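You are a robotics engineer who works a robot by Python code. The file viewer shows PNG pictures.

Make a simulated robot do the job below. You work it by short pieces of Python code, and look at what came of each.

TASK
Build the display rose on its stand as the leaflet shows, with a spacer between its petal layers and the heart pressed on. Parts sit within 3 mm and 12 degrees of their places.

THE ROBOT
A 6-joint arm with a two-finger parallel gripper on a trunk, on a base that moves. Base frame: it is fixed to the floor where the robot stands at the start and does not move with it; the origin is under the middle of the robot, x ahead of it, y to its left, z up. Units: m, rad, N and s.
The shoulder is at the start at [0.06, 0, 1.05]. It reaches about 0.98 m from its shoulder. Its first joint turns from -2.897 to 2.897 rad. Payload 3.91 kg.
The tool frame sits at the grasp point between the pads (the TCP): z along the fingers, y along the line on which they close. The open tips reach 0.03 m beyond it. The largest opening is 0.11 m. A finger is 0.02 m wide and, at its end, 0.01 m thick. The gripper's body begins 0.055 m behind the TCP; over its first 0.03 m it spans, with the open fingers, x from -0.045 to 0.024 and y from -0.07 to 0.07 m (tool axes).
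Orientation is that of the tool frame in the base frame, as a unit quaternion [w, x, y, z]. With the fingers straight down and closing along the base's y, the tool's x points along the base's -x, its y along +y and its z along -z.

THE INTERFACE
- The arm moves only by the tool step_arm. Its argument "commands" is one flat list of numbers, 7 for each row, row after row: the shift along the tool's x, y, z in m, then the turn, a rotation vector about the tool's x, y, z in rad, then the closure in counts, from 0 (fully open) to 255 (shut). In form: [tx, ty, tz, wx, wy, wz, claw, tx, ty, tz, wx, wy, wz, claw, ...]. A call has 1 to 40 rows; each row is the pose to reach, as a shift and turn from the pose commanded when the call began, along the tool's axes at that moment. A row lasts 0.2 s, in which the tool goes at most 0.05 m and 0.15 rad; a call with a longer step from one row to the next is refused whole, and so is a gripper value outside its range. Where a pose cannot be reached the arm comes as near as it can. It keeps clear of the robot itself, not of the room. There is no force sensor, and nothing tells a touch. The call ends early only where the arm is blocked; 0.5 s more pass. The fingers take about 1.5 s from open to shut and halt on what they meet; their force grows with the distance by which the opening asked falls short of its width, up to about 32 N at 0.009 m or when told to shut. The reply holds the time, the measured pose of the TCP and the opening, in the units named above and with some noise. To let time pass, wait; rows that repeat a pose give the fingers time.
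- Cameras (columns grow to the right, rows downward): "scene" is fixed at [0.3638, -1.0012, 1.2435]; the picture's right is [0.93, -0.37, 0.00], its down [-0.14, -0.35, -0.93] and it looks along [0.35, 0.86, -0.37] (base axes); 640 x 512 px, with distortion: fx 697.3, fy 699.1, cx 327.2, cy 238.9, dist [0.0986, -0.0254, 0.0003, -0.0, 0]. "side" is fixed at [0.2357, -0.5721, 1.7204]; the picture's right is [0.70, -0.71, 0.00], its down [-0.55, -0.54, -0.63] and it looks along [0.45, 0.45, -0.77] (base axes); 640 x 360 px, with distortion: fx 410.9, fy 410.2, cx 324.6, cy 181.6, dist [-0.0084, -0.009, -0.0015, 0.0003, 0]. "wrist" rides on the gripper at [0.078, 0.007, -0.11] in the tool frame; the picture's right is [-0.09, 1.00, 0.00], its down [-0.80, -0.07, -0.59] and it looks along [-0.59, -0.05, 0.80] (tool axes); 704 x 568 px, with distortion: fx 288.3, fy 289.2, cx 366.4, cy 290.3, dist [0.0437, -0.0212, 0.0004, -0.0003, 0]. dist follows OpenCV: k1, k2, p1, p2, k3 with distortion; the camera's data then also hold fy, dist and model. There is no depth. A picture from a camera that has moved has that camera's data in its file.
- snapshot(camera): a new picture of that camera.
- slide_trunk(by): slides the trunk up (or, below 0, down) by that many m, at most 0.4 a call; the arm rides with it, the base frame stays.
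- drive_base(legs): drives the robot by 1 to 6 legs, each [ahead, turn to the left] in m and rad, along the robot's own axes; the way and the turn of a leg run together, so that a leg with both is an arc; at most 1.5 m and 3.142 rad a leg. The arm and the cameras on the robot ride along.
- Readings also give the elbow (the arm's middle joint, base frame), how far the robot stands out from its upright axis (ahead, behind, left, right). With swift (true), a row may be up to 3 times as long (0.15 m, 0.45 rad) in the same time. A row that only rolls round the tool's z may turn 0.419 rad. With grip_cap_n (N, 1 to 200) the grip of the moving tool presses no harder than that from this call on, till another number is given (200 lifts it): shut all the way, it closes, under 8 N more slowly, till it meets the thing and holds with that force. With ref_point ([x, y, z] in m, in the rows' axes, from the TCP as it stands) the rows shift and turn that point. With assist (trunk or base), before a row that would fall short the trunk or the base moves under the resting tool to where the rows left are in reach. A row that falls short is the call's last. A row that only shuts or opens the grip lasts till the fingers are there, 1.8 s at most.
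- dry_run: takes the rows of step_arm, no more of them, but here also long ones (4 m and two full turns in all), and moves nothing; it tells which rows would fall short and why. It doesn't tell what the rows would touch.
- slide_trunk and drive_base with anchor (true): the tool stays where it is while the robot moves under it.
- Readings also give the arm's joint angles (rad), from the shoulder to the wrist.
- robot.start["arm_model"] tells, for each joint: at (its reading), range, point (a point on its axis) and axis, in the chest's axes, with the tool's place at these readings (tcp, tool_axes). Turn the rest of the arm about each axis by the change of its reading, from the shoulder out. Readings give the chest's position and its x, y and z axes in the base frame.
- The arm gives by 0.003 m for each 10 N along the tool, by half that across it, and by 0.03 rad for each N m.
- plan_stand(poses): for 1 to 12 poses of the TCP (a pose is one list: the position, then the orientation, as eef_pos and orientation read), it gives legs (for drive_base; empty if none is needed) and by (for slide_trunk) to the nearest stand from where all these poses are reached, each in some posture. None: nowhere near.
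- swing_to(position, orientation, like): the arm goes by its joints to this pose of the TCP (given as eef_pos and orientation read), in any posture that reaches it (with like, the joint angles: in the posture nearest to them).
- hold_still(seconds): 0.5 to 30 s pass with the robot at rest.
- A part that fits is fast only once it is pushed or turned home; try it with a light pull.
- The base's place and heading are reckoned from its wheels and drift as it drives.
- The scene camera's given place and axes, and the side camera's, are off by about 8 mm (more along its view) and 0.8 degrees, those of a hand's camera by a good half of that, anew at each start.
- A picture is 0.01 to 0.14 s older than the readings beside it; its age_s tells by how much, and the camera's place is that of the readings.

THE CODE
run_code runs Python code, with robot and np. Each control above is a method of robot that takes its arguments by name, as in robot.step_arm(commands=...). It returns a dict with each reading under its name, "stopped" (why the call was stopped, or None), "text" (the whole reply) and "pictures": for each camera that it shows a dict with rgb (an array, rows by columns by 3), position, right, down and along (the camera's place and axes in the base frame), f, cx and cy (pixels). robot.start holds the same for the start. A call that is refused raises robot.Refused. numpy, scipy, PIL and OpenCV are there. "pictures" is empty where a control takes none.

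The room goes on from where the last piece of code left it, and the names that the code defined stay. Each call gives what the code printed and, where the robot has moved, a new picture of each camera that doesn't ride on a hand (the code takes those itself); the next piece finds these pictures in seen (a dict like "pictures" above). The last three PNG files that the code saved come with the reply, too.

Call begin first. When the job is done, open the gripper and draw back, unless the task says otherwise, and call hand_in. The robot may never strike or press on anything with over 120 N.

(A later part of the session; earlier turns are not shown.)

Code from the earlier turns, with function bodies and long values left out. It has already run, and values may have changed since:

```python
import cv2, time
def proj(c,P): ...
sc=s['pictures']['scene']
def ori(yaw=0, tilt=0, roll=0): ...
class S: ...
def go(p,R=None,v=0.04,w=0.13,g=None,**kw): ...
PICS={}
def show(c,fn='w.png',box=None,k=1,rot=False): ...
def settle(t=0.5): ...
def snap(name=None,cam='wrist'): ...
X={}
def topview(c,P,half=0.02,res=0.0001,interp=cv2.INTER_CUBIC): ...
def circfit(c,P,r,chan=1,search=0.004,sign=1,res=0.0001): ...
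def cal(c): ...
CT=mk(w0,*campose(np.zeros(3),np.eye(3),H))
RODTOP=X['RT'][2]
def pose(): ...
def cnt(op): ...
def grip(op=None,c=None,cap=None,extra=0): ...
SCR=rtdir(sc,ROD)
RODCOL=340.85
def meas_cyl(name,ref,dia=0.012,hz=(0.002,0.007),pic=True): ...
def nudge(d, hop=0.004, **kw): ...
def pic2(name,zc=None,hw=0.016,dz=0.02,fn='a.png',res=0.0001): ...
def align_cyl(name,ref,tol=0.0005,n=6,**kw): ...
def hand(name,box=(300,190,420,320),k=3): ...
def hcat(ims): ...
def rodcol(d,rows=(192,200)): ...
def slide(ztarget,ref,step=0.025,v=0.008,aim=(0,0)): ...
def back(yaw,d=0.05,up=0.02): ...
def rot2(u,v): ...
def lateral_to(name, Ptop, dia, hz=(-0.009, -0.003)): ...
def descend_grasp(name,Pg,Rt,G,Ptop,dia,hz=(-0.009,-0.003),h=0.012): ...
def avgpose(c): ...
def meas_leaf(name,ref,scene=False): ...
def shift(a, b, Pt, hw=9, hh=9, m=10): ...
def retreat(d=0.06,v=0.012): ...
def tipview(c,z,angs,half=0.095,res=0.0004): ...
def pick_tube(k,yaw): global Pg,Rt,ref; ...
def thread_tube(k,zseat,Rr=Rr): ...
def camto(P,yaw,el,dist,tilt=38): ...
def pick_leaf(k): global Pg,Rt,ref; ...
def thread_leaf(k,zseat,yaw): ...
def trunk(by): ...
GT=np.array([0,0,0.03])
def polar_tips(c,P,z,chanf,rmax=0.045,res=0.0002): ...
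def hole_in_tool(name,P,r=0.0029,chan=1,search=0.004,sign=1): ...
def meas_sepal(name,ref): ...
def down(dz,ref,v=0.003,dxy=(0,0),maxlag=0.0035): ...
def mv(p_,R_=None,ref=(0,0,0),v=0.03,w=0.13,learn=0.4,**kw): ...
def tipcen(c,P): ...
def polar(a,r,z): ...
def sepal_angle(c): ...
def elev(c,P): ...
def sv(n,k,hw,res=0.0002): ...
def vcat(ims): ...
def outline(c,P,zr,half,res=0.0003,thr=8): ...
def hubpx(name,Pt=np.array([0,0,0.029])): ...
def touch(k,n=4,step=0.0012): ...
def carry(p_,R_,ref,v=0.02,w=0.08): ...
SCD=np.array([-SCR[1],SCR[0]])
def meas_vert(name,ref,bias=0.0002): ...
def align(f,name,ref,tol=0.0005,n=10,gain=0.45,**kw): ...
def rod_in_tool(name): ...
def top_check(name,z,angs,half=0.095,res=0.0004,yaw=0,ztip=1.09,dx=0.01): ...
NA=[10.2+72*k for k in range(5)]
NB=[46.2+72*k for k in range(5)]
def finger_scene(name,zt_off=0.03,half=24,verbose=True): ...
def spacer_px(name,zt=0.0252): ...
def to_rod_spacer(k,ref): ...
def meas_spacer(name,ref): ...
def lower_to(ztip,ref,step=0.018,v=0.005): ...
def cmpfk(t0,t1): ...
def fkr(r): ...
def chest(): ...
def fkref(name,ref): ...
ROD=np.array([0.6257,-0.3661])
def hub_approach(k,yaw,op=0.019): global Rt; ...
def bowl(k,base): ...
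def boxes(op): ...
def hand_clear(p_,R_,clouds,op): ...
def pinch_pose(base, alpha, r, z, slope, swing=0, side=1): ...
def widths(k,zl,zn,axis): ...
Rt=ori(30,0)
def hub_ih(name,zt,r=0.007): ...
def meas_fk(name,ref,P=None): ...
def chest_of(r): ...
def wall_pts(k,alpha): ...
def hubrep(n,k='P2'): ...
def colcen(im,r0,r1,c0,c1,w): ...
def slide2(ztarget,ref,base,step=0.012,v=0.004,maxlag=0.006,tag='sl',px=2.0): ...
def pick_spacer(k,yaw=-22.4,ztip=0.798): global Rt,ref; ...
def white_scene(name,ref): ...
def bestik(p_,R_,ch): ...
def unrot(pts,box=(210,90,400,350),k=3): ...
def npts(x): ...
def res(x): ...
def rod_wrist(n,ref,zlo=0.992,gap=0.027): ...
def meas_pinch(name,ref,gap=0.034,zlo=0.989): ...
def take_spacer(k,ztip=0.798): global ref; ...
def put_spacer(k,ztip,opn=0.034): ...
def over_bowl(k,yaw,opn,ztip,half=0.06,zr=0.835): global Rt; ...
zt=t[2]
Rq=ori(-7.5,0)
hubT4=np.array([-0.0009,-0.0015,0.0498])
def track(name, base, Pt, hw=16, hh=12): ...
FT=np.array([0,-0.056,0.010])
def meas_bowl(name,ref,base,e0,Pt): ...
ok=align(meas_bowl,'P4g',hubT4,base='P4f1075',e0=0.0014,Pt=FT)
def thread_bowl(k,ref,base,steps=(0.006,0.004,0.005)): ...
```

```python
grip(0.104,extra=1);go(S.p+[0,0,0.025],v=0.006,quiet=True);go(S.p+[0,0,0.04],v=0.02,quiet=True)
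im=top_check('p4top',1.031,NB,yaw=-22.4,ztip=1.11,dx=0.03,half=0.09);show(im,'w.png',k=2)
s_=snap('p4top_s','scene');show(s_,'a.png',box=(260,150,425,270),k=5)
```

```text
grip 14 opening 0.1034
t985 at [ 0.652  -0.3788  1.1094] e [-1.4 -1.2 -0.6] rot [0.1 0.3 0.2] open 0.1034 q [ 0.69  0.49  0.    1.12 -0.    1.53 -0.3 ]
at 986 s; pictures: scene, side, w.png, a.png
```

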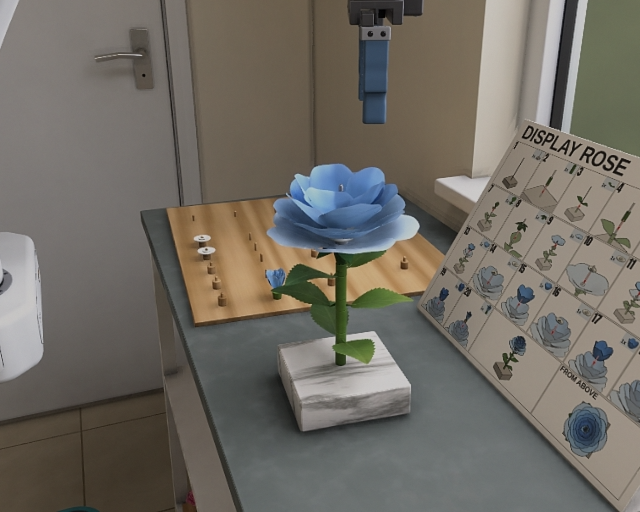

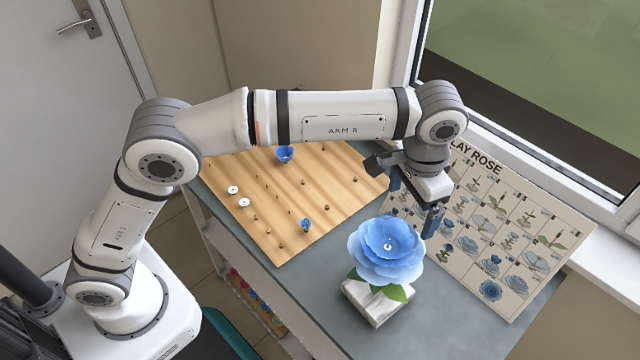

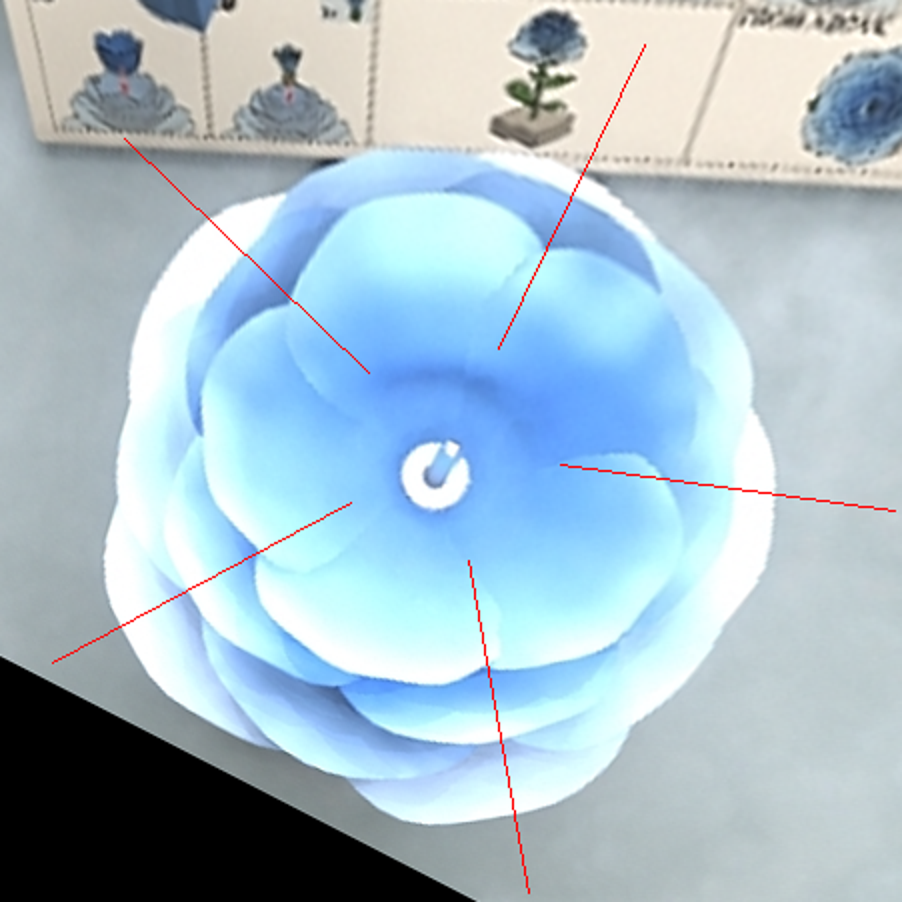

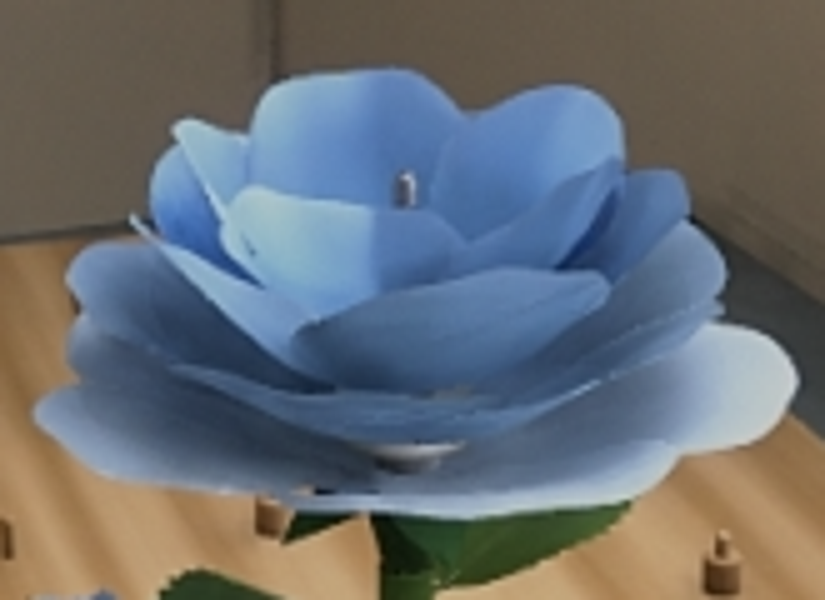

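```python
take_spacer('S4',0.7985)
```

```text
t988 at [ 0.5801 -0.1801  1.1006] e [ 0.1 -0.1  0.6] rot [-0.1  0.1  0.2] open 0.1034 q [ 0.44  0.05  0.    1.76 -0.    1.33 -0.05]
t989 at [0.56   0.0683 1.0007] e [-3.9  2.7  0.7] rot [0.1 0.1 0.2] open 0.1034 q [-0.18 -0.01  0.    2.11  0.    1.04  0.57]
t991 at [0.5643 0.066  0.8902] e [0.4 0.4 0.2] rot [0.3 0.1 0.2] open 0.1034 q [-0.17  0.16  0.    2.26  0.01  0.72  0.56]
grip 167 opening 0.0375
t997 at [0.5632 0.0656 0.8308] e [-0.7 -0.1  0.8] rot [0.2 0.2 0.4] open 0.0375 q [-0.17  0.29  0.    2.31  0.01  0.55  0.55]
t998 at [0.5641 0.0656 0.8112] e [0.2 0.  1.2] rot [0.2 0.1 0.3] open 0.0375 q [-0.17  0.33  0.    2.32  0.01  0.49  0.55]
seen off [0.9 0.1 0. ] in tool [-0.5  0.2 40.6] score 62
t999 ref-rod [ -61.9  431.8 -236.2] z 0.7971 fk-cmd [-3.5  0.5  3.3] [0.2 0.2 0.3] open 0.0375
seen off [0.2 0.1 0. ] in tool [-0.1 -0.  26.5] score 68
grip 197 opening 0.0281
t1002 ref-rod [ -61.5  432.3 -229.1] z 0.8042 fk-cmd [-2.7  0.7  2.9] [0.2 0.2 0.2] open 0.0281
(array([0., 0.]), 0.99) [0.0005 0.0001 0.0265]
(array([0.0016, 0.0002, 0.0235]), 152.71929931640625)
at 1003 s; pictures: scene, side, w.png
```

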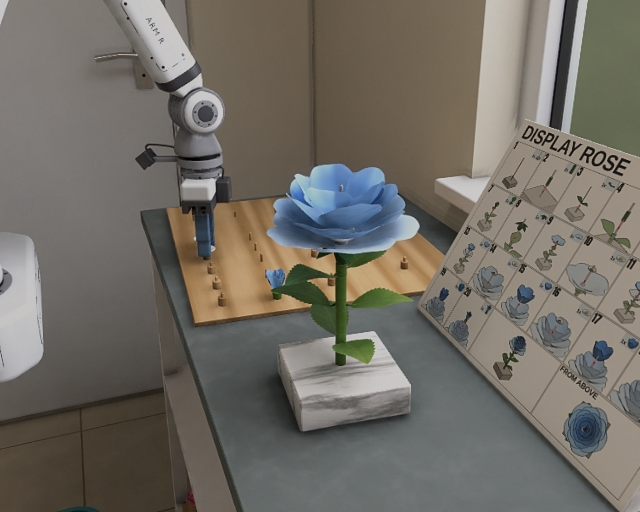

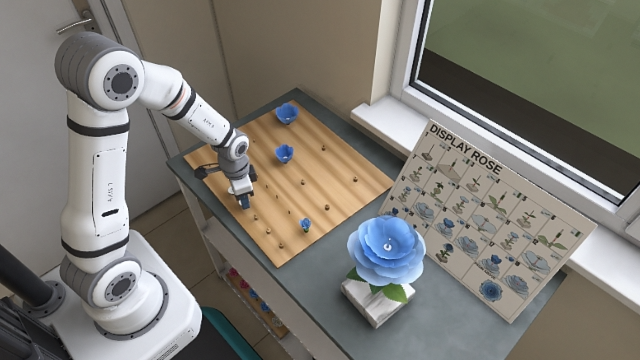

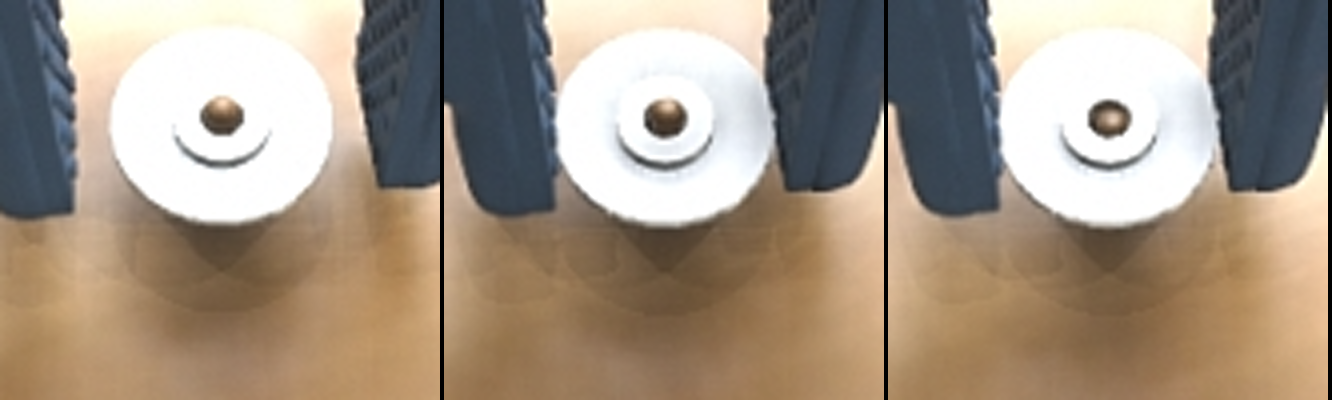

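```python
ref=np.array([0.0007,0.0001,0.0267])
to_rod_spacer('S4',ref)
down(pose()[0][2]-ref[2]-RODTOP-0.004,ref,maxlag=0.006);settle()
print(align(meas_spacer,'S4g',ref))
print(spacer_px('S4h',ref[2]-0.001),fkref('S4g',ref))
pic2('S4g',1.035,0.02,0.02,res=0.00008)
```

```text
t1004 at [0.5648 0.0658 0.8248] e [ 0.9  0.2 -0.2] rot [0.2 0.1 0.4] open 0.0281 q [-0.17  0.3   0.    2.31  0.01  0.53  0.55]
t1006 at [0.563  0.0647 0.9006] e [-0.9 -0.9  0.6] rot [0.2 0.2 0.3] open 0.0281 q [-0.17  0.14  0.    2.25  0.    0.76  0.56]
t1008 at [ 0.5819 -0.1596  1.0853] e [1.9 0.4 0.3] rot [0.2 0.1 0.4] open 0.0281 q [ 0.39  0.04  0.    1.82  0.    1.29 -0.01]
t1010 at [ 0.6263 -0.3671  1.0834] e [ 0.6 -1.  -1.6] rot [0.1 0.2 0.2] open 0.0281 q [ 0.71  0.41  0.    1.32  0.    1.42 -0.32]
t1011 at [ 0.6261 -0.3651  1.0444] e [ 0.4  1.  -0.9] rot [0.3 0.2 0.3] open 0.0281 q [ 0.7   0.43  0.    1.41  0.    1.31 -0.32]
t1013 ref-rod [0.8 0.7 4.3] z 1.0376 fk-cmd [-1.6  0.6  2.6] [0.2 0.1 0.3] open 0.0281
w 22.1 centre 1.82 mm; readings 1.46 mm [1.7 0.3] white 0.79 w 27.6  e [1.12 0.65]
w 22.0 centre 1.48 mm; readings 0.66 mm [ 0.  -1.7] white 0.60 w 27.8  e [ 0.01 -1.56]
w 22.0 centre 1.76 mm; readings 1.34 mm [ 1.4 -0.2] white 0.73 w 27.6  e [0.85 0.14]
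w 22.1 centre 2.00 mm; readings 1.51 mm [ 1.1 -1.2] white 0.90 w 27.5  e [ 0.62 -0.85]
w 22.0 centre 0.60 mm; readings 0.32 mm [ 0.2 -0.3] white -0.33 w 27.6  e [-0.34  0.03]
True
(array([0.0014, 0.0002, 0.0237]), 100.77827453613281) [ 0.6252 -0.3659  1.0377]
at 1020 s; pictures: scene, side, a.png
```

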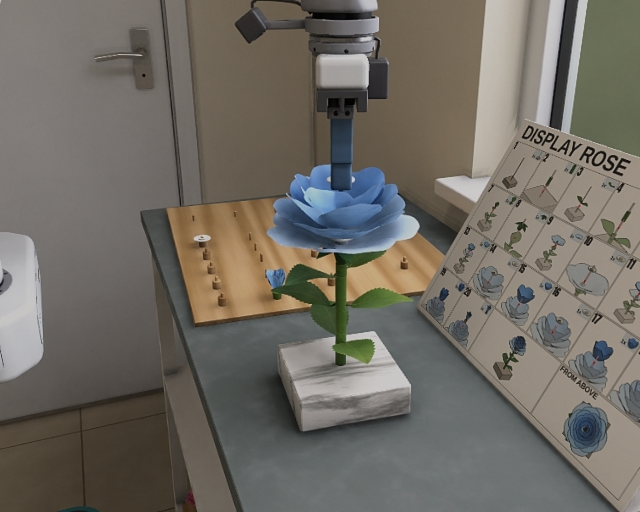

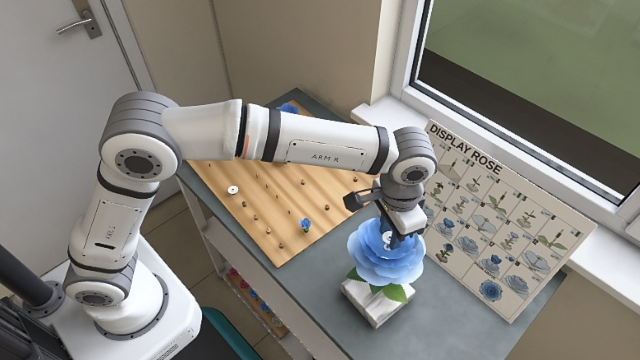

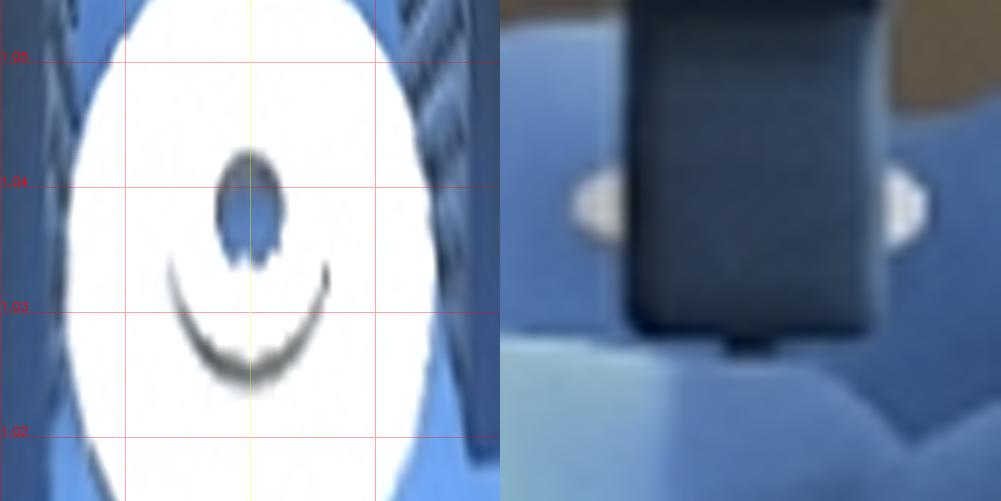

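```python
put_spacer('S4',1.0145)
```

```text
t1021 ref-rod [-0.2  0.  -3.8] z 1.0295 fk-cmd [-1.4 -0.8  2.5] [0.3 0.1 0.2] open 0.0281
(array([0., 0.]), 0.98)
t1022 ref-rod [ -0.3   0.1 -15.8] z 1.0175 fk-cmd [-1.5 -0.8  2.2] [0.3 0.2 0.2] open 0.0281
grip 176 opening 0.034
at 1025 s; pictures: scene, side, w.png, a.png
```

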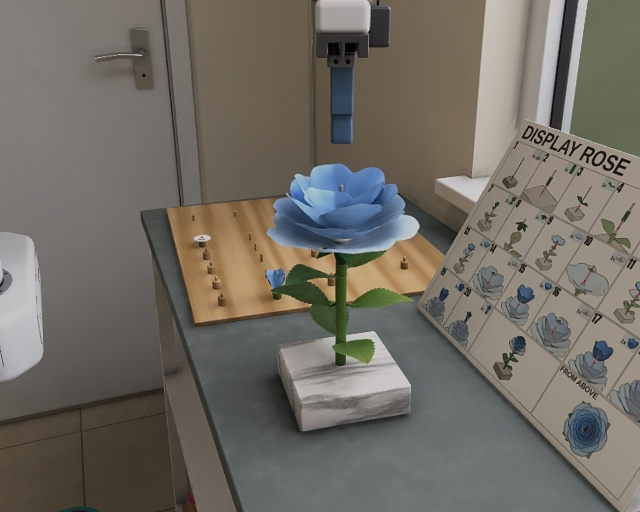

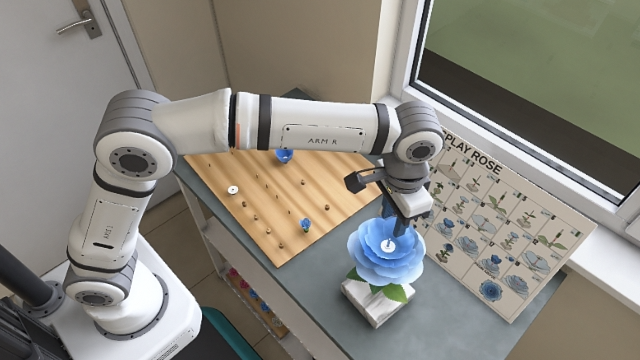

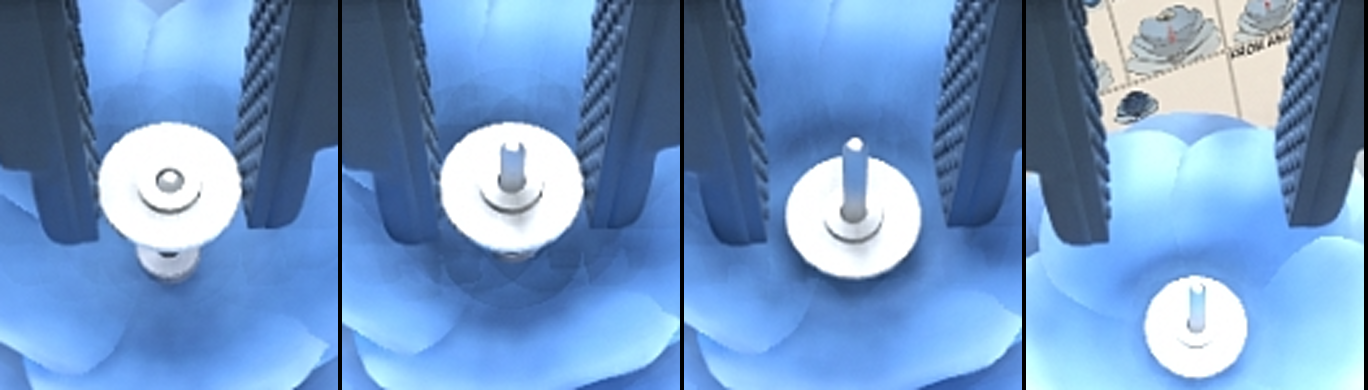

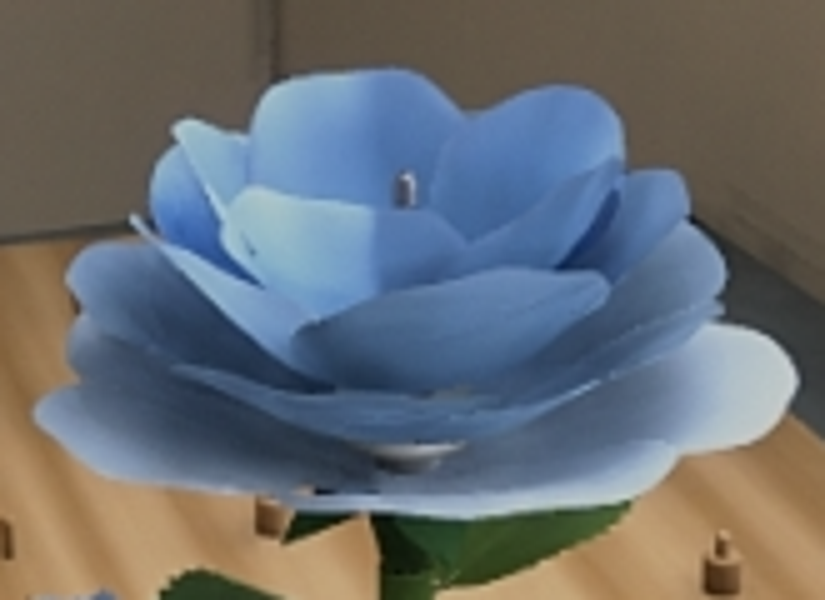

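```python
im=over_bowl('P5',-6,0.088,0.827,half=0.05,zr=0.837)
show(hcat([hand('P5a',(230,120,510,400),2),im]),'w.png')
```

```text
t1027 at [ 0.6394 -0.1996  1.0985] e [-0.6  0.4 -1.5] rot [ 0.2 -0.3  0.1] open 0.034 q [ 0.43  0.2   0.    1.58  0.    1.36 -0.25]
t1030 at [0.8714 0.2304 0.982 ] e [-3.6 -0.5  2. ] rot [-0.1 -0.1 -0.1] open 0.034 q [-0.33  0.93  0.    0.7  -0.    1.52  0.44]
grip 51 opening 0.088
t1033 at [0.8739 0.2333 0.8812] e [-1.1  2.4  1.2] rot [ 0.  -0.1  0. ] open 0.088 q [-0.33  0.97  0.    0.88  0.    1.28  0.44]
t1034 at [0.8752 0.2307 0.8552] e [ 0.2 -0.2  0.2] rot [ 0.  -0.  -0.1] open 0.088 q [-0.33  0.99  0.    0.91  0.    1.24  0.43]
seen off [-0.6  0.2  0. ] in tool [ 0.8  0.3 79.2] score 96
notch mod72 [np.float64(15.5), np.float64(17.5), np.float64(17.5), np.float64(11.0), np.float64(8.5)] r [31, 35, 38, 37, 33] lobe phase 46.8 rmax 40.2 centre off [ 1.9 -0.1]
at 1035 s; pictures: scene, side, w.png
```

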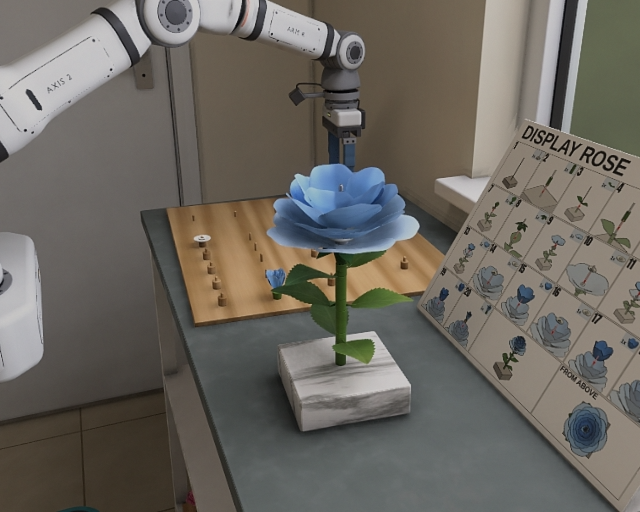

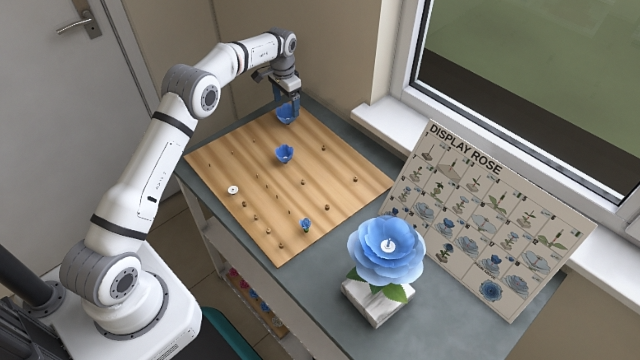

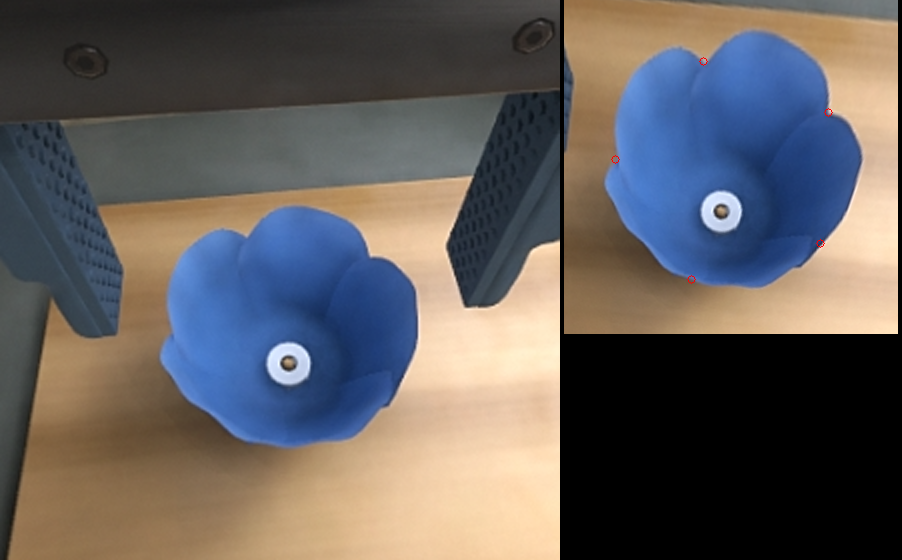

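```python
def take_bowl(k,ztip,ask):
    global zt
    down(pose()[0][2]-0.03-ztip,GT,v=0.006,maxlag=0.007);settle()
    t,c=hole_in_tool(k+'b',X[k],r=0.007,chan=0,sign=-1)
    grip(ask,cap=10,extra=4);settle();zt=t[2]
    t2,c=hub_ih(k+'c',zt)
    down(-0.0045,GT,v=0.002,maxlag=0.007);settle();t3,c=hub_ih(k+'d',zt)
    show(hcat([hand(k+n,(240,130,490,360),1.8) for n in 'bcd']),'w.png');return t,t2,t3
tt=take_bowl('P5',0.827,0.060)
```

```text
t1036 ref-rod [ 250.1  597.  -206.1] z 0.8272 fk-cmd [-3.3  1.3  3.9] [-0.   0.  -0.1] open 0.088
seen off [-0.1 -0.5  0. ] in tool [ 1.2 -0.7 52.6] score 91
grip 116 opening 0.07
hub in hand [ 0.76  0.98 52.63] score 82 open 0.07
t1041 ref-rod [ 249.8  596.4 -201.1] z 0.8322 fk-cmd [-3.7  0.8  4.5] [-0.1 -0.  -0. ] open 0.07
hub in hand [ 0.61  0.99 52.63] score 86 open 0.07
at 1041 s; pictures: scene, side, w.png
```

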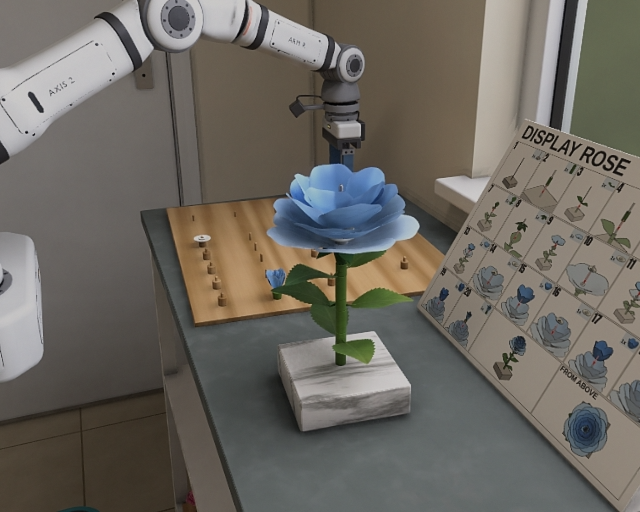

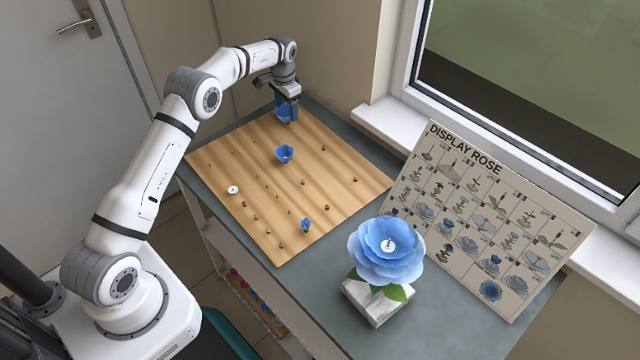

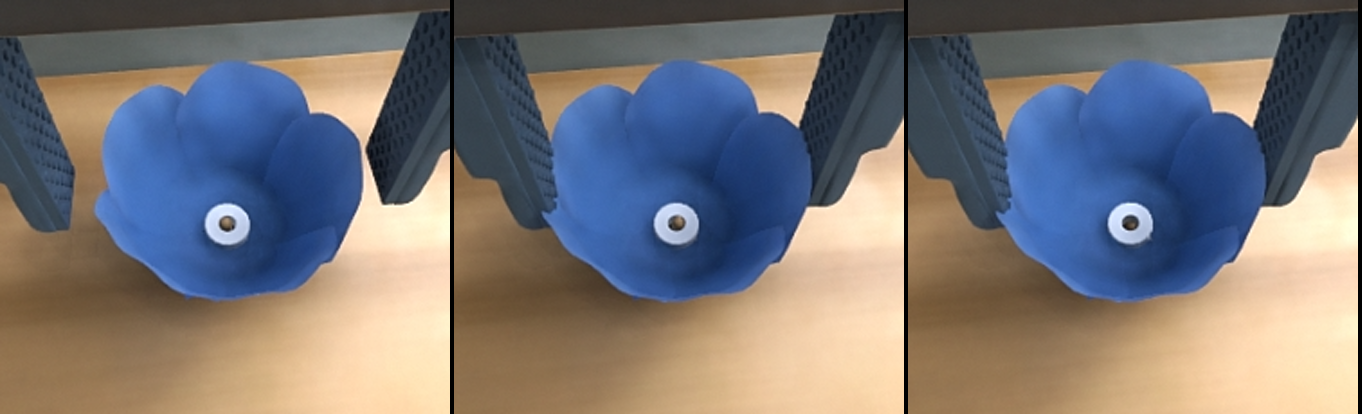

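```python
down(-0.012,GT,v=0.003,maxlag=0.008);down(-0.04,GT,v=0.01,maxlag=0.008);settle();t4,c=hub_ih('P5e',zt)
assert abs(t4-tt[2]).max()<0.001
hubT5=np.array([0.0008,0.001,0.0522]);Rq=ori(-8,0)
def to_rod_bowl(k,hT,zs=(1.125,1.10,1.085)):
    carry((X[k][0]-0.04,X[k][1]-0.02,1.0),Rt,hT,v=0.025);carry((0.68,-0.15,1.125),Rq,hT,v=0.025,w=0.06);carry(np.r_[ROD,1.13],Rq,hT,v=0.025);settle()
    ims=[]
    for z in zs:
        carry(np.r_[ROD,z],Rq,hT,v=0.012);settle();n=k+'f%d'%round(z*1000);hub_ih(n,hT[2]);snap(n+'_s','scene');print('FK SCR %.2f'%((fkref(n,hT)[:2]-ROD)@SCR*1e3))
        ims.append(cv2.resize(PICS[n+'_s']['rgb'][80:200,310:372],None,fx=6,fy=6,interpolation=cv2.INTER_CUBIC))
    show(hcat(ims),'a.png');show(hand(n,(200,110,540,420),2.5),'w.png')
to_rod_bowl('P5',hubT5)
```

```text
t1042 ref-rod [ 250.5  595.9 -188.5] z 0.8448 fk-cmd [-3.   0.3  5. ] [-0.1 -0.1  0. ] open 0.07
t1044 ref-rod [ 249.1  596.2 -150.3] z 0.8830 fk-cmd [-4.4  0.6  3.3] [-0.1 -0.  -0. ] open 0.07
hub in hand [ 0.65  0.89 52.63] score 88 open 0.07
t1046 at [0.8363 0.2117 0.9987] e [ 1.3  0.8 -1.3] rot [ 0. -0.  0.] open 0.07 q [-0.32  0.76  0.    0.9   0.    1.48  0.42]
t1050 at [ 0.6809 -0.1515  1.1249] e [ 0.9 -1.5 -0.1] rot [ 0.1 -0.1  0.2] open 0.07 q [ 0.31  0.26  0.    1.38  0.    1.51 -0.17]
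t1052 at [ 0.6259 -0.3671  1.131 ] e [ 0.2 -1.   1. ] rot [ 0.  -0.1  0.1] open 0.07 q [ 0.71  0.42  0.    1.12  0.    1.6  -0.57]
t1053 at [ 0.6261 -0.368   1.1248] e [ 0.4 -1.9 -0.2] rot [ 0.  -0.1  0.1] open 0.07 q [ 0.71  0.42  0.    1.13  0.    1.58 -0.57]
hub in hand [ 0.76  1.46 52.2 ] score 88 open 0.07
FK SCR 1.24
t1055 at [ 0.6268 -0.3678  1.0996] e [ 1.1 -1.7 -0.4] rot [-0.  -0.2  0. ] open 0.07 q [ 0.71  0.42  0.    1.21  0.    1.51 -0.57]
hub in hand [ 0.75  1.41 52.2 ] score 92 open 0.07
FK SCR 1.47
t1056 at [ 0.6272 -0.3667  1.085 ] e [ 1.5 -0.6 -0. ] rot [-0.  -0.2  0. ] open 0.07 q [ 0.71  0.41  0.    1.25  0.    1.47 -0.57]
hub in hand [ 0.77  1.51 52.2 ] score 84 open 0.07
FK SCR 1.41
at 1057 s; pictures: scene, side, a.png, w.png
```

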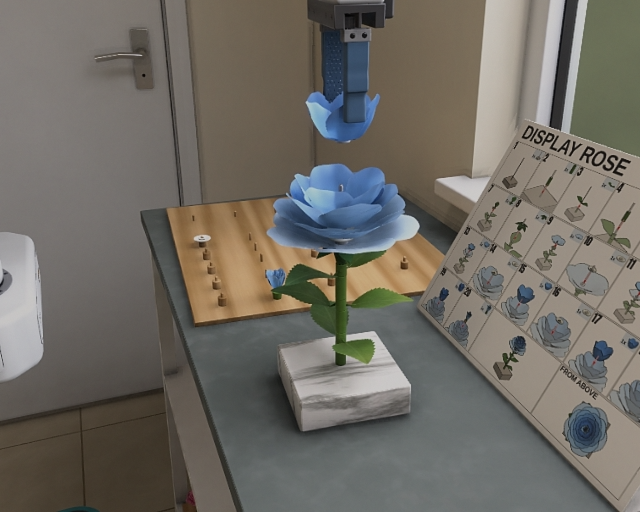

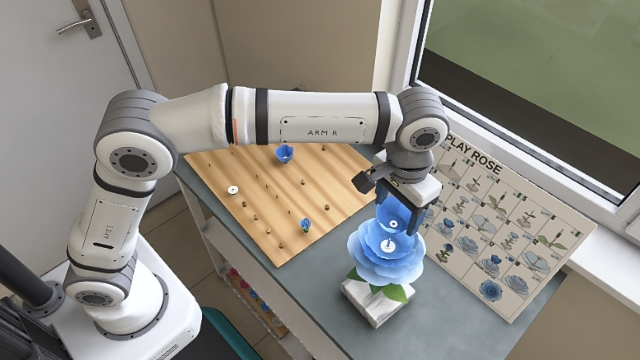

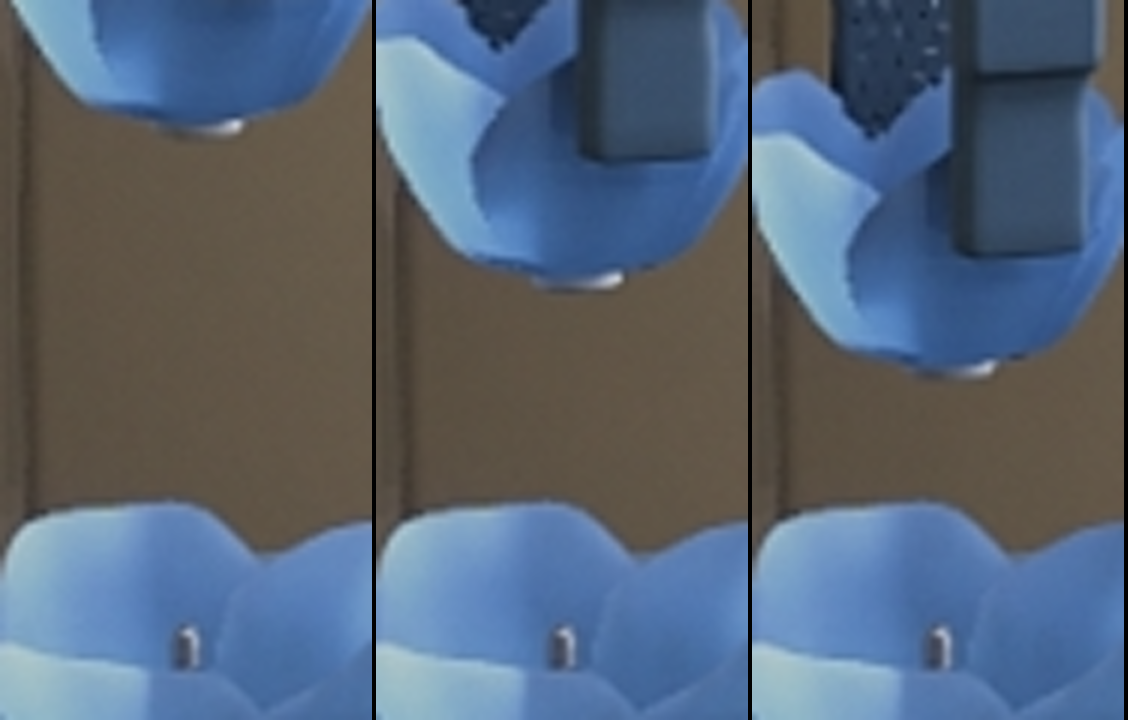

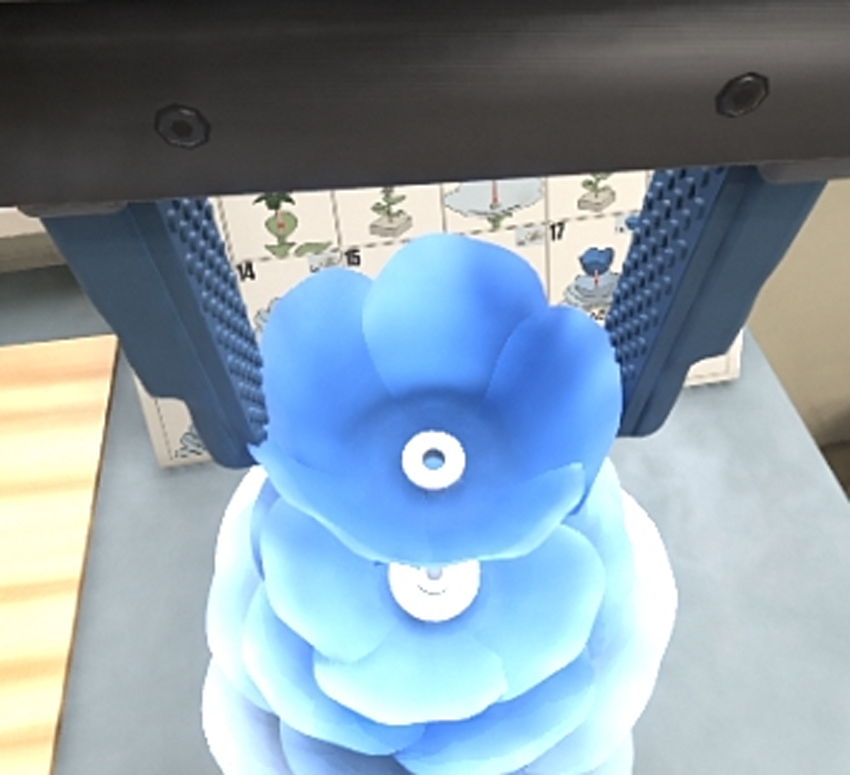

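```python
for n,row in(('P5f1125',137/6+79.5-1.2),('P5f1100',290/6+79.5-1.45),('P5f1085',379/6+79.5-1.6),('P4f1110',177/6+89.5-1.35),('P4f1075',383/6+89.5-1.7)):
    hT=hubT5 if n[1]=='5' else hubT4
    P=fkref(n,hT);print(n,'row residual',row-(proj(sc,P-[0,0,0.0063])[1]+5.6))
ims=[]
for n in('P5f1125','P5f1100','P5f1085'):
    c=cal(n);Q,s_=circfit(c,np.r_[ROD,1.006],0.0149,chan=0,sign=-1,res=0.00005);print('spacer seen',((Q[:2]-ROD)*1e3).round(2),s_,'fk-cal',((fkref(n,hubT5)-c['tp']-c['tR']@hubT5)*1e3).round(2))
    ims.append(topview(c,np.r_[ROD,1.006],0.02,0.0001))
show(hcat(ims),'w.png')
```

```text
P5f1125 row residual -0.08747977321149847
P5f1100 row residual -0.555908276081567
P5f1085 row residual -0.8853076787800092
P4f1110 row residual 0.6976524694077995
P4f1075 row residual -0.25503963771672034
spacer seen [ 0.  -0.3] 82.74968719482422 fk-cal [ 0.02 -0.18  0.37]
spacer seen [ 0.  -0.8] 66.73139190673828 fk-cal [-0.1   0.18  0.25]
spacer seen [-0.3 -0.3] 58.218238830566406 fk-cal [ 0.21 -0.27  0.36]
at 1057 s; pictures: w.png
```

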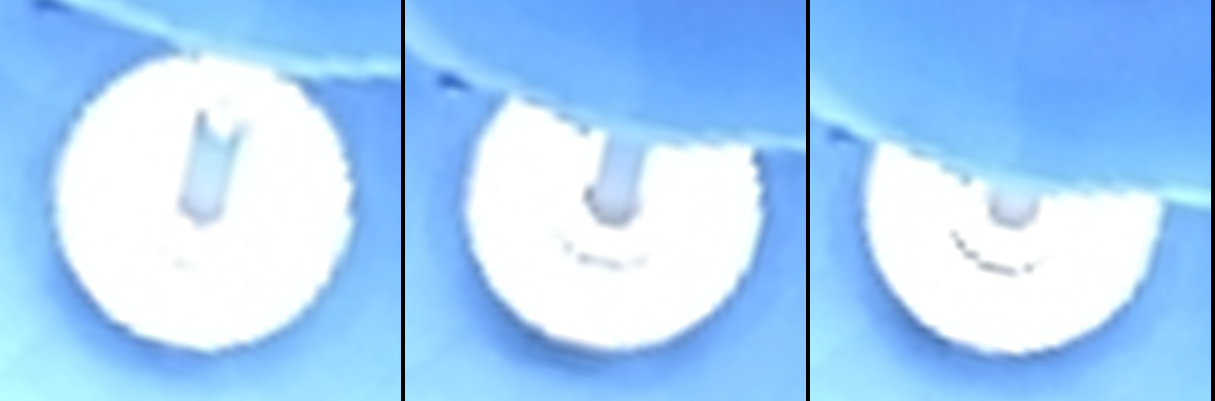

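```python
hubT5=np.array([-0.0001,0.0014,0.052]);FT=np.array([0,-0.045,0.010])
for n in('P5f1125','P5f1100','P5f1085'): print(n,track(n,'P5f1085',FT),(fkref(n,hubT5)[:2]-ROD)@SCR)
carry(np.r_[ROD,1.056],Rq,hubT5,v=0.008);carry(np.r_[ROD,1.0435],Rq,hubT5,v=0.004);settle()
ok=align(meas_bowl,'P5g',hubT5,base='P5f1085',e0=0.0023,Pt=FT);print(ok)
pic2('P5g',1.04,0.02,0.025,res=0.00008)
```

```text
P5f1125 (np.float64(-0.000508351671407757), np.float32(0.9159285)) 0.0020069368080739168
P5f1100 (np.float64(0.00027621352757943097), np.float32(0.97991145)) 0.0022414824040153107
P5f1085 (np.float64(0.0), np.float32(0.99981236)) 0.002183589024833755
t1058 at [ 0.6264 -0.3649  1.0551] e [ 0.7  1.2 -0.9] rot [ 0.  -0.1  0.1] open 0.07 q [ 0.71  0.41  0.    1.34  0.    1.39 -0.57]
t1059 at [ 0.6256 -0.3665  1.0432] e [-0.1 -0.4 -0.3] rot [ 0.  -0.1  0.1] open 0.07 q [ 0.71  0.41  0.    1.36  0.    1.36 -0.57]
scene 0.54 (0.92) FK 0.18 -0.73 e [ 0.12 -0.84] z 1.0432
scene 0.90 (0.93) FK 0.23 0.27 e [ 0.75 -0.01] z 1.0431
scene 0.31 (0.92) FK -0.13 -0.00 e [ 0.16 -0.07] z 1.0427
True
at 1063 s; pictures: scene, side, a.png
```

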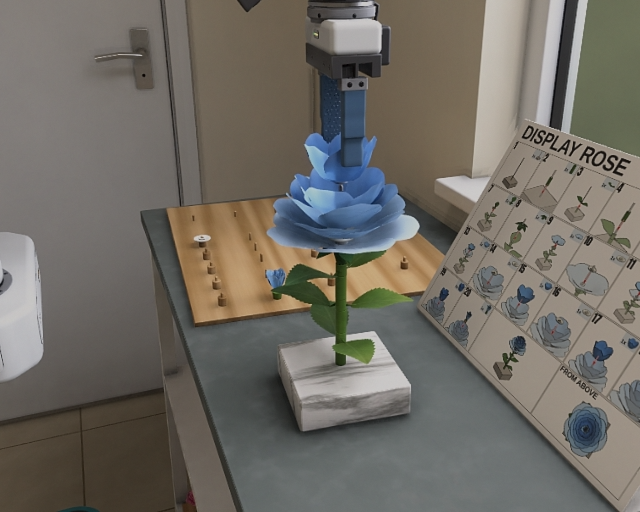

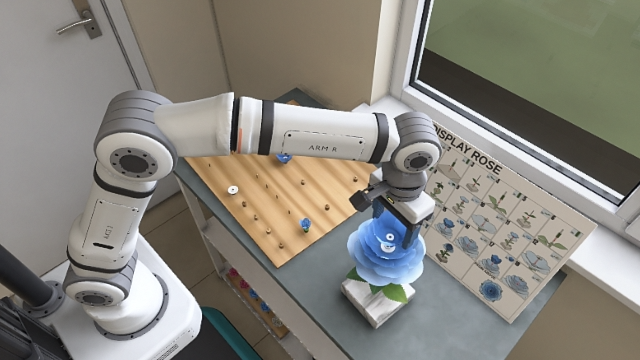

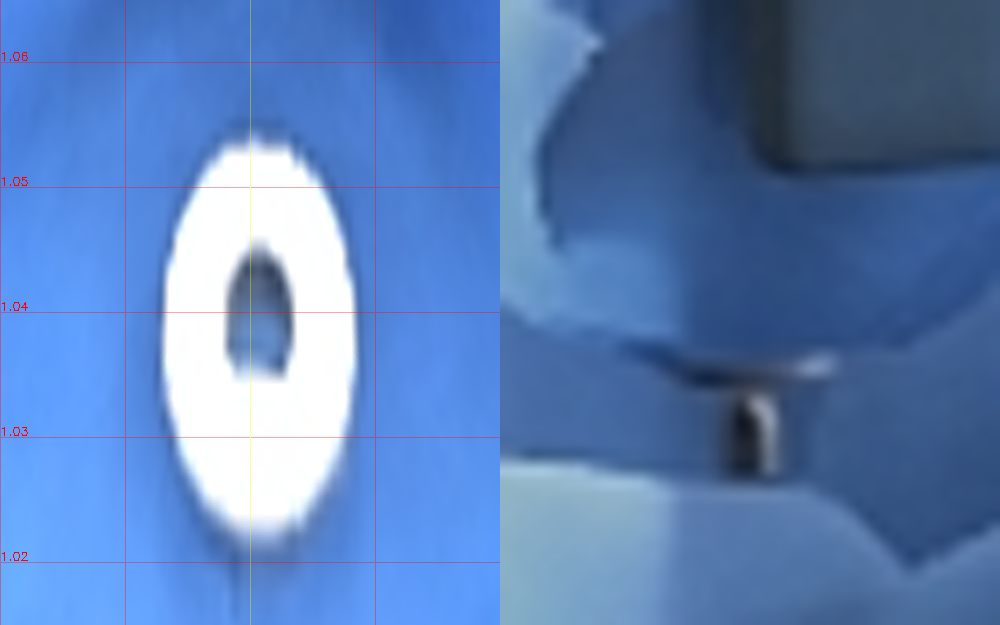

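```python
print(thread_bowl('P5',hubT5,'P5g',(0.005,0.004,0.005)))
```

```text
t1064 ref-rod [-0.2  0.4  4.8] z 1.0380 fk-cmd [-1.6 -0.7  2.4] [ 0.  -0.1  0. ] open 0.07
(array([0., 0.]), 0.97)
t1064 ref-rod [-0.6  0.8  0.3] z 1.0336 fk-cmd [-2.  -0.3  2. ] [ 0.  -0.1  0.1] open 0.07
(array([0.  , 1.25]), 0.95)
t1065 ref-rod [-0.2  0.4 -3.9] z 1.0293 fk-cmd [-1.6 -0.7  2.7] [ 0.  -0.1  0.1] open 0.07
(array([0., 1.]), 0.94)
True
at 1065 s; pictures: scene, side, w.png
```

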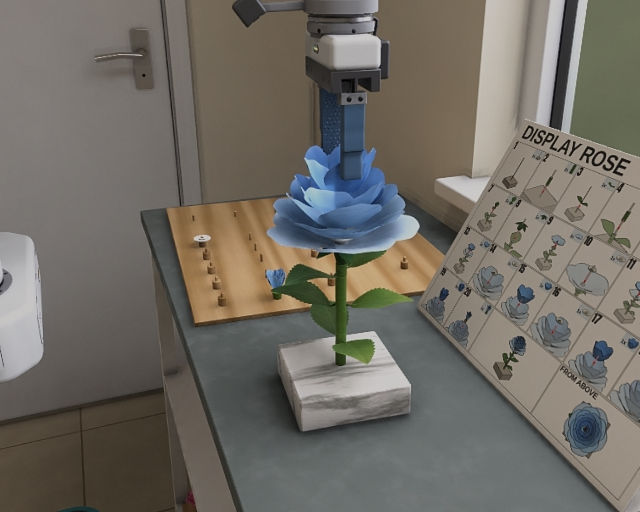

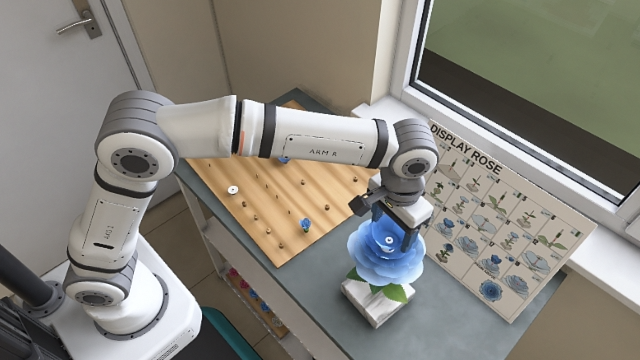

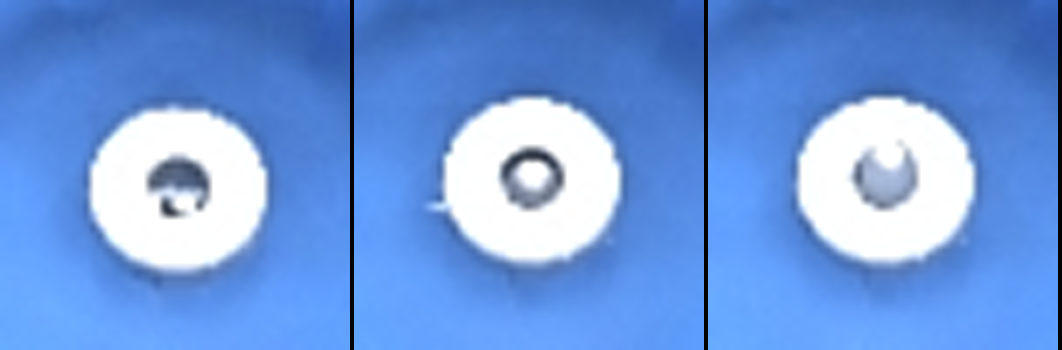

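```python
down(pose()[0][2]-0.03-1.0415,hubT5,v=0.003,dxy=(0.0004,-0.0001),maxlag=0.006)
snap('P5j');snap('P5j_s','scene');print(pose()[0][2]-0.03)
grip(0.077,extra=2);settle();snap('P5k');snap('P5k_s','scene')
show(hcat([hand(n,(200,110,540,420),2) for n in('P5j','P5k')]),'w.png')
show(hcat([cv2.resize(PICS[n+'_s']['rgb'][130:265,260:425],None,fx=4,fy=4,interpolation=cv2.INTER_CUBIC) for n in('P5j','P5k')]),'a.png')
```

```text
t1066 ref-rod [ -0.   -0.5 -13. ] z 1.0203 fk-cmd [-1.8 -1.5  3.5] [-0.  -0.2  0.1] open 0.07
1.0422677718584688
grip 77 opening 0.077
at 1068 s; pictures: scene, side, w.png, a.png
```

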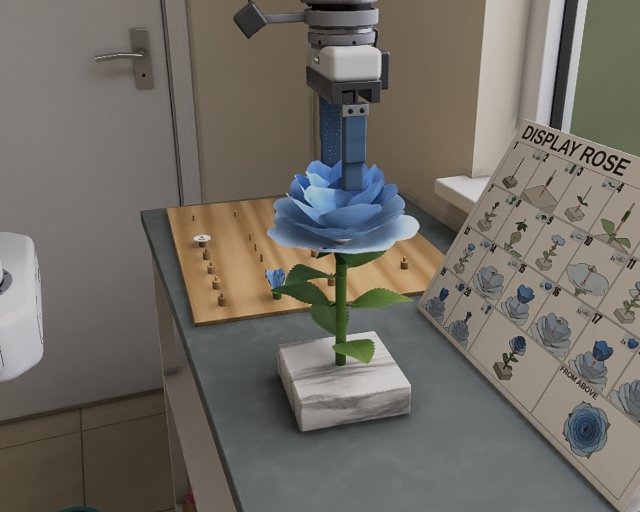

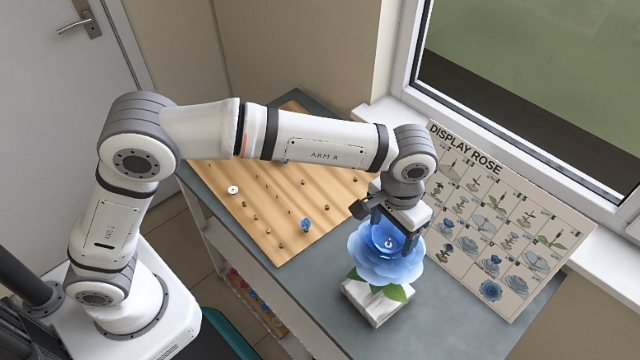

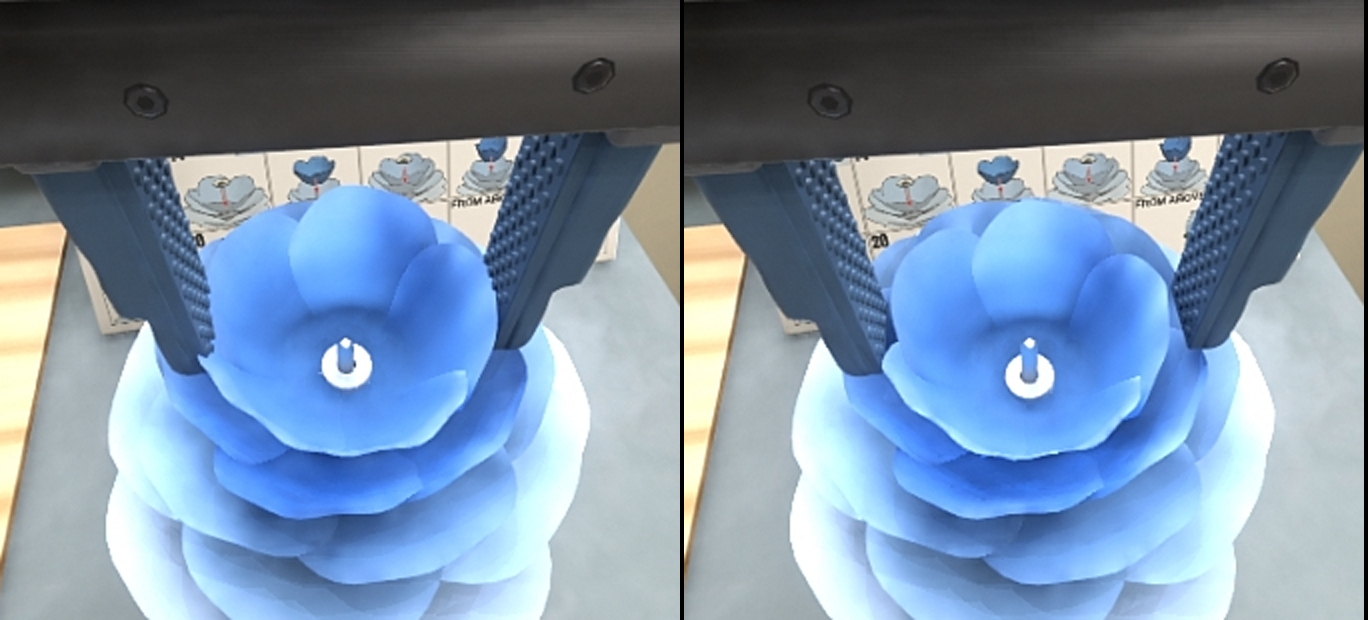

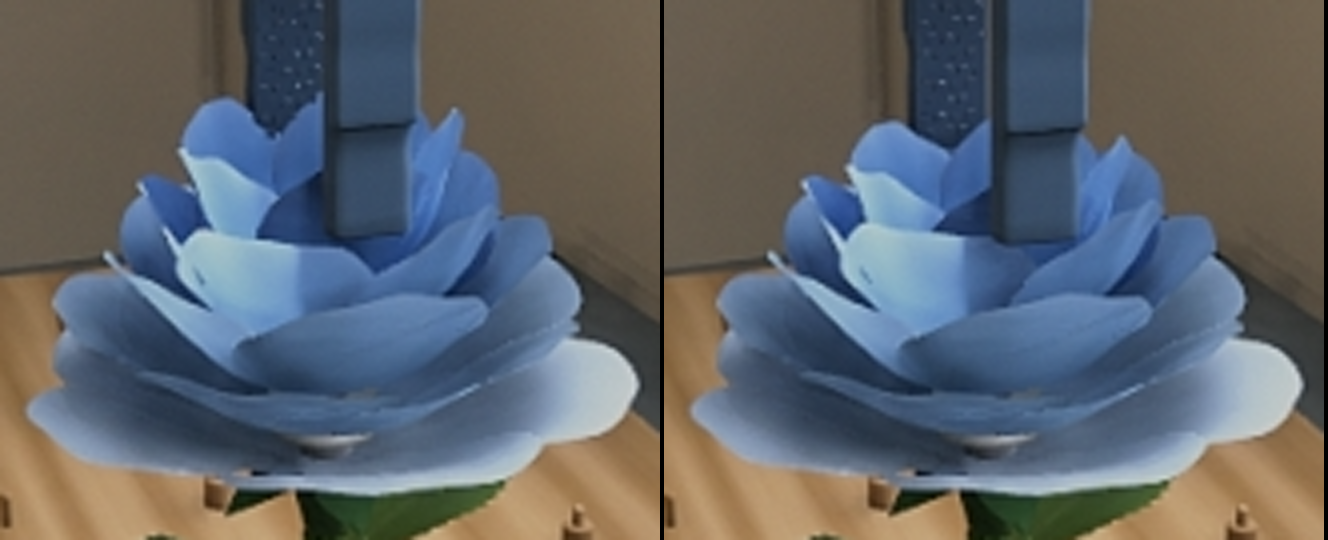

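```python
grip(0.082,extra=1);go(S.p+[0,0,0.025],v=0.006,quiet=True);go(S.p+[0,0,0.04],v=0.02,quiet=True)
im=top_check('p5top',1.042,NA,yaw=-22.4,ztip=1.115,dx=0.03,half=0.075,res=0.0003);show(im,'w.png',k=1.8)
s_=snap('p5top_s','scene');show(hcat([cv2.resize(PICS[n+'_s']['rgb'][145:265,260:425],None,fx=4,fy=4,interpolation=cv2.INTER_CUBIC) for n in('p4top','p5top')]),'a.png')
```

```text
grip 65 opening 0.0823
t1072 at [ 0.6534 -0.3762  1.1146] e [-0.1  1.3 -0.4] rot [0.2 0.2 0. ] open 0.0823 q [ 0.69  0.49  0.    1.11  0.    1.55 -0.3 ]
at 1072 s; pictures: scene, side, w.png, a.png
```

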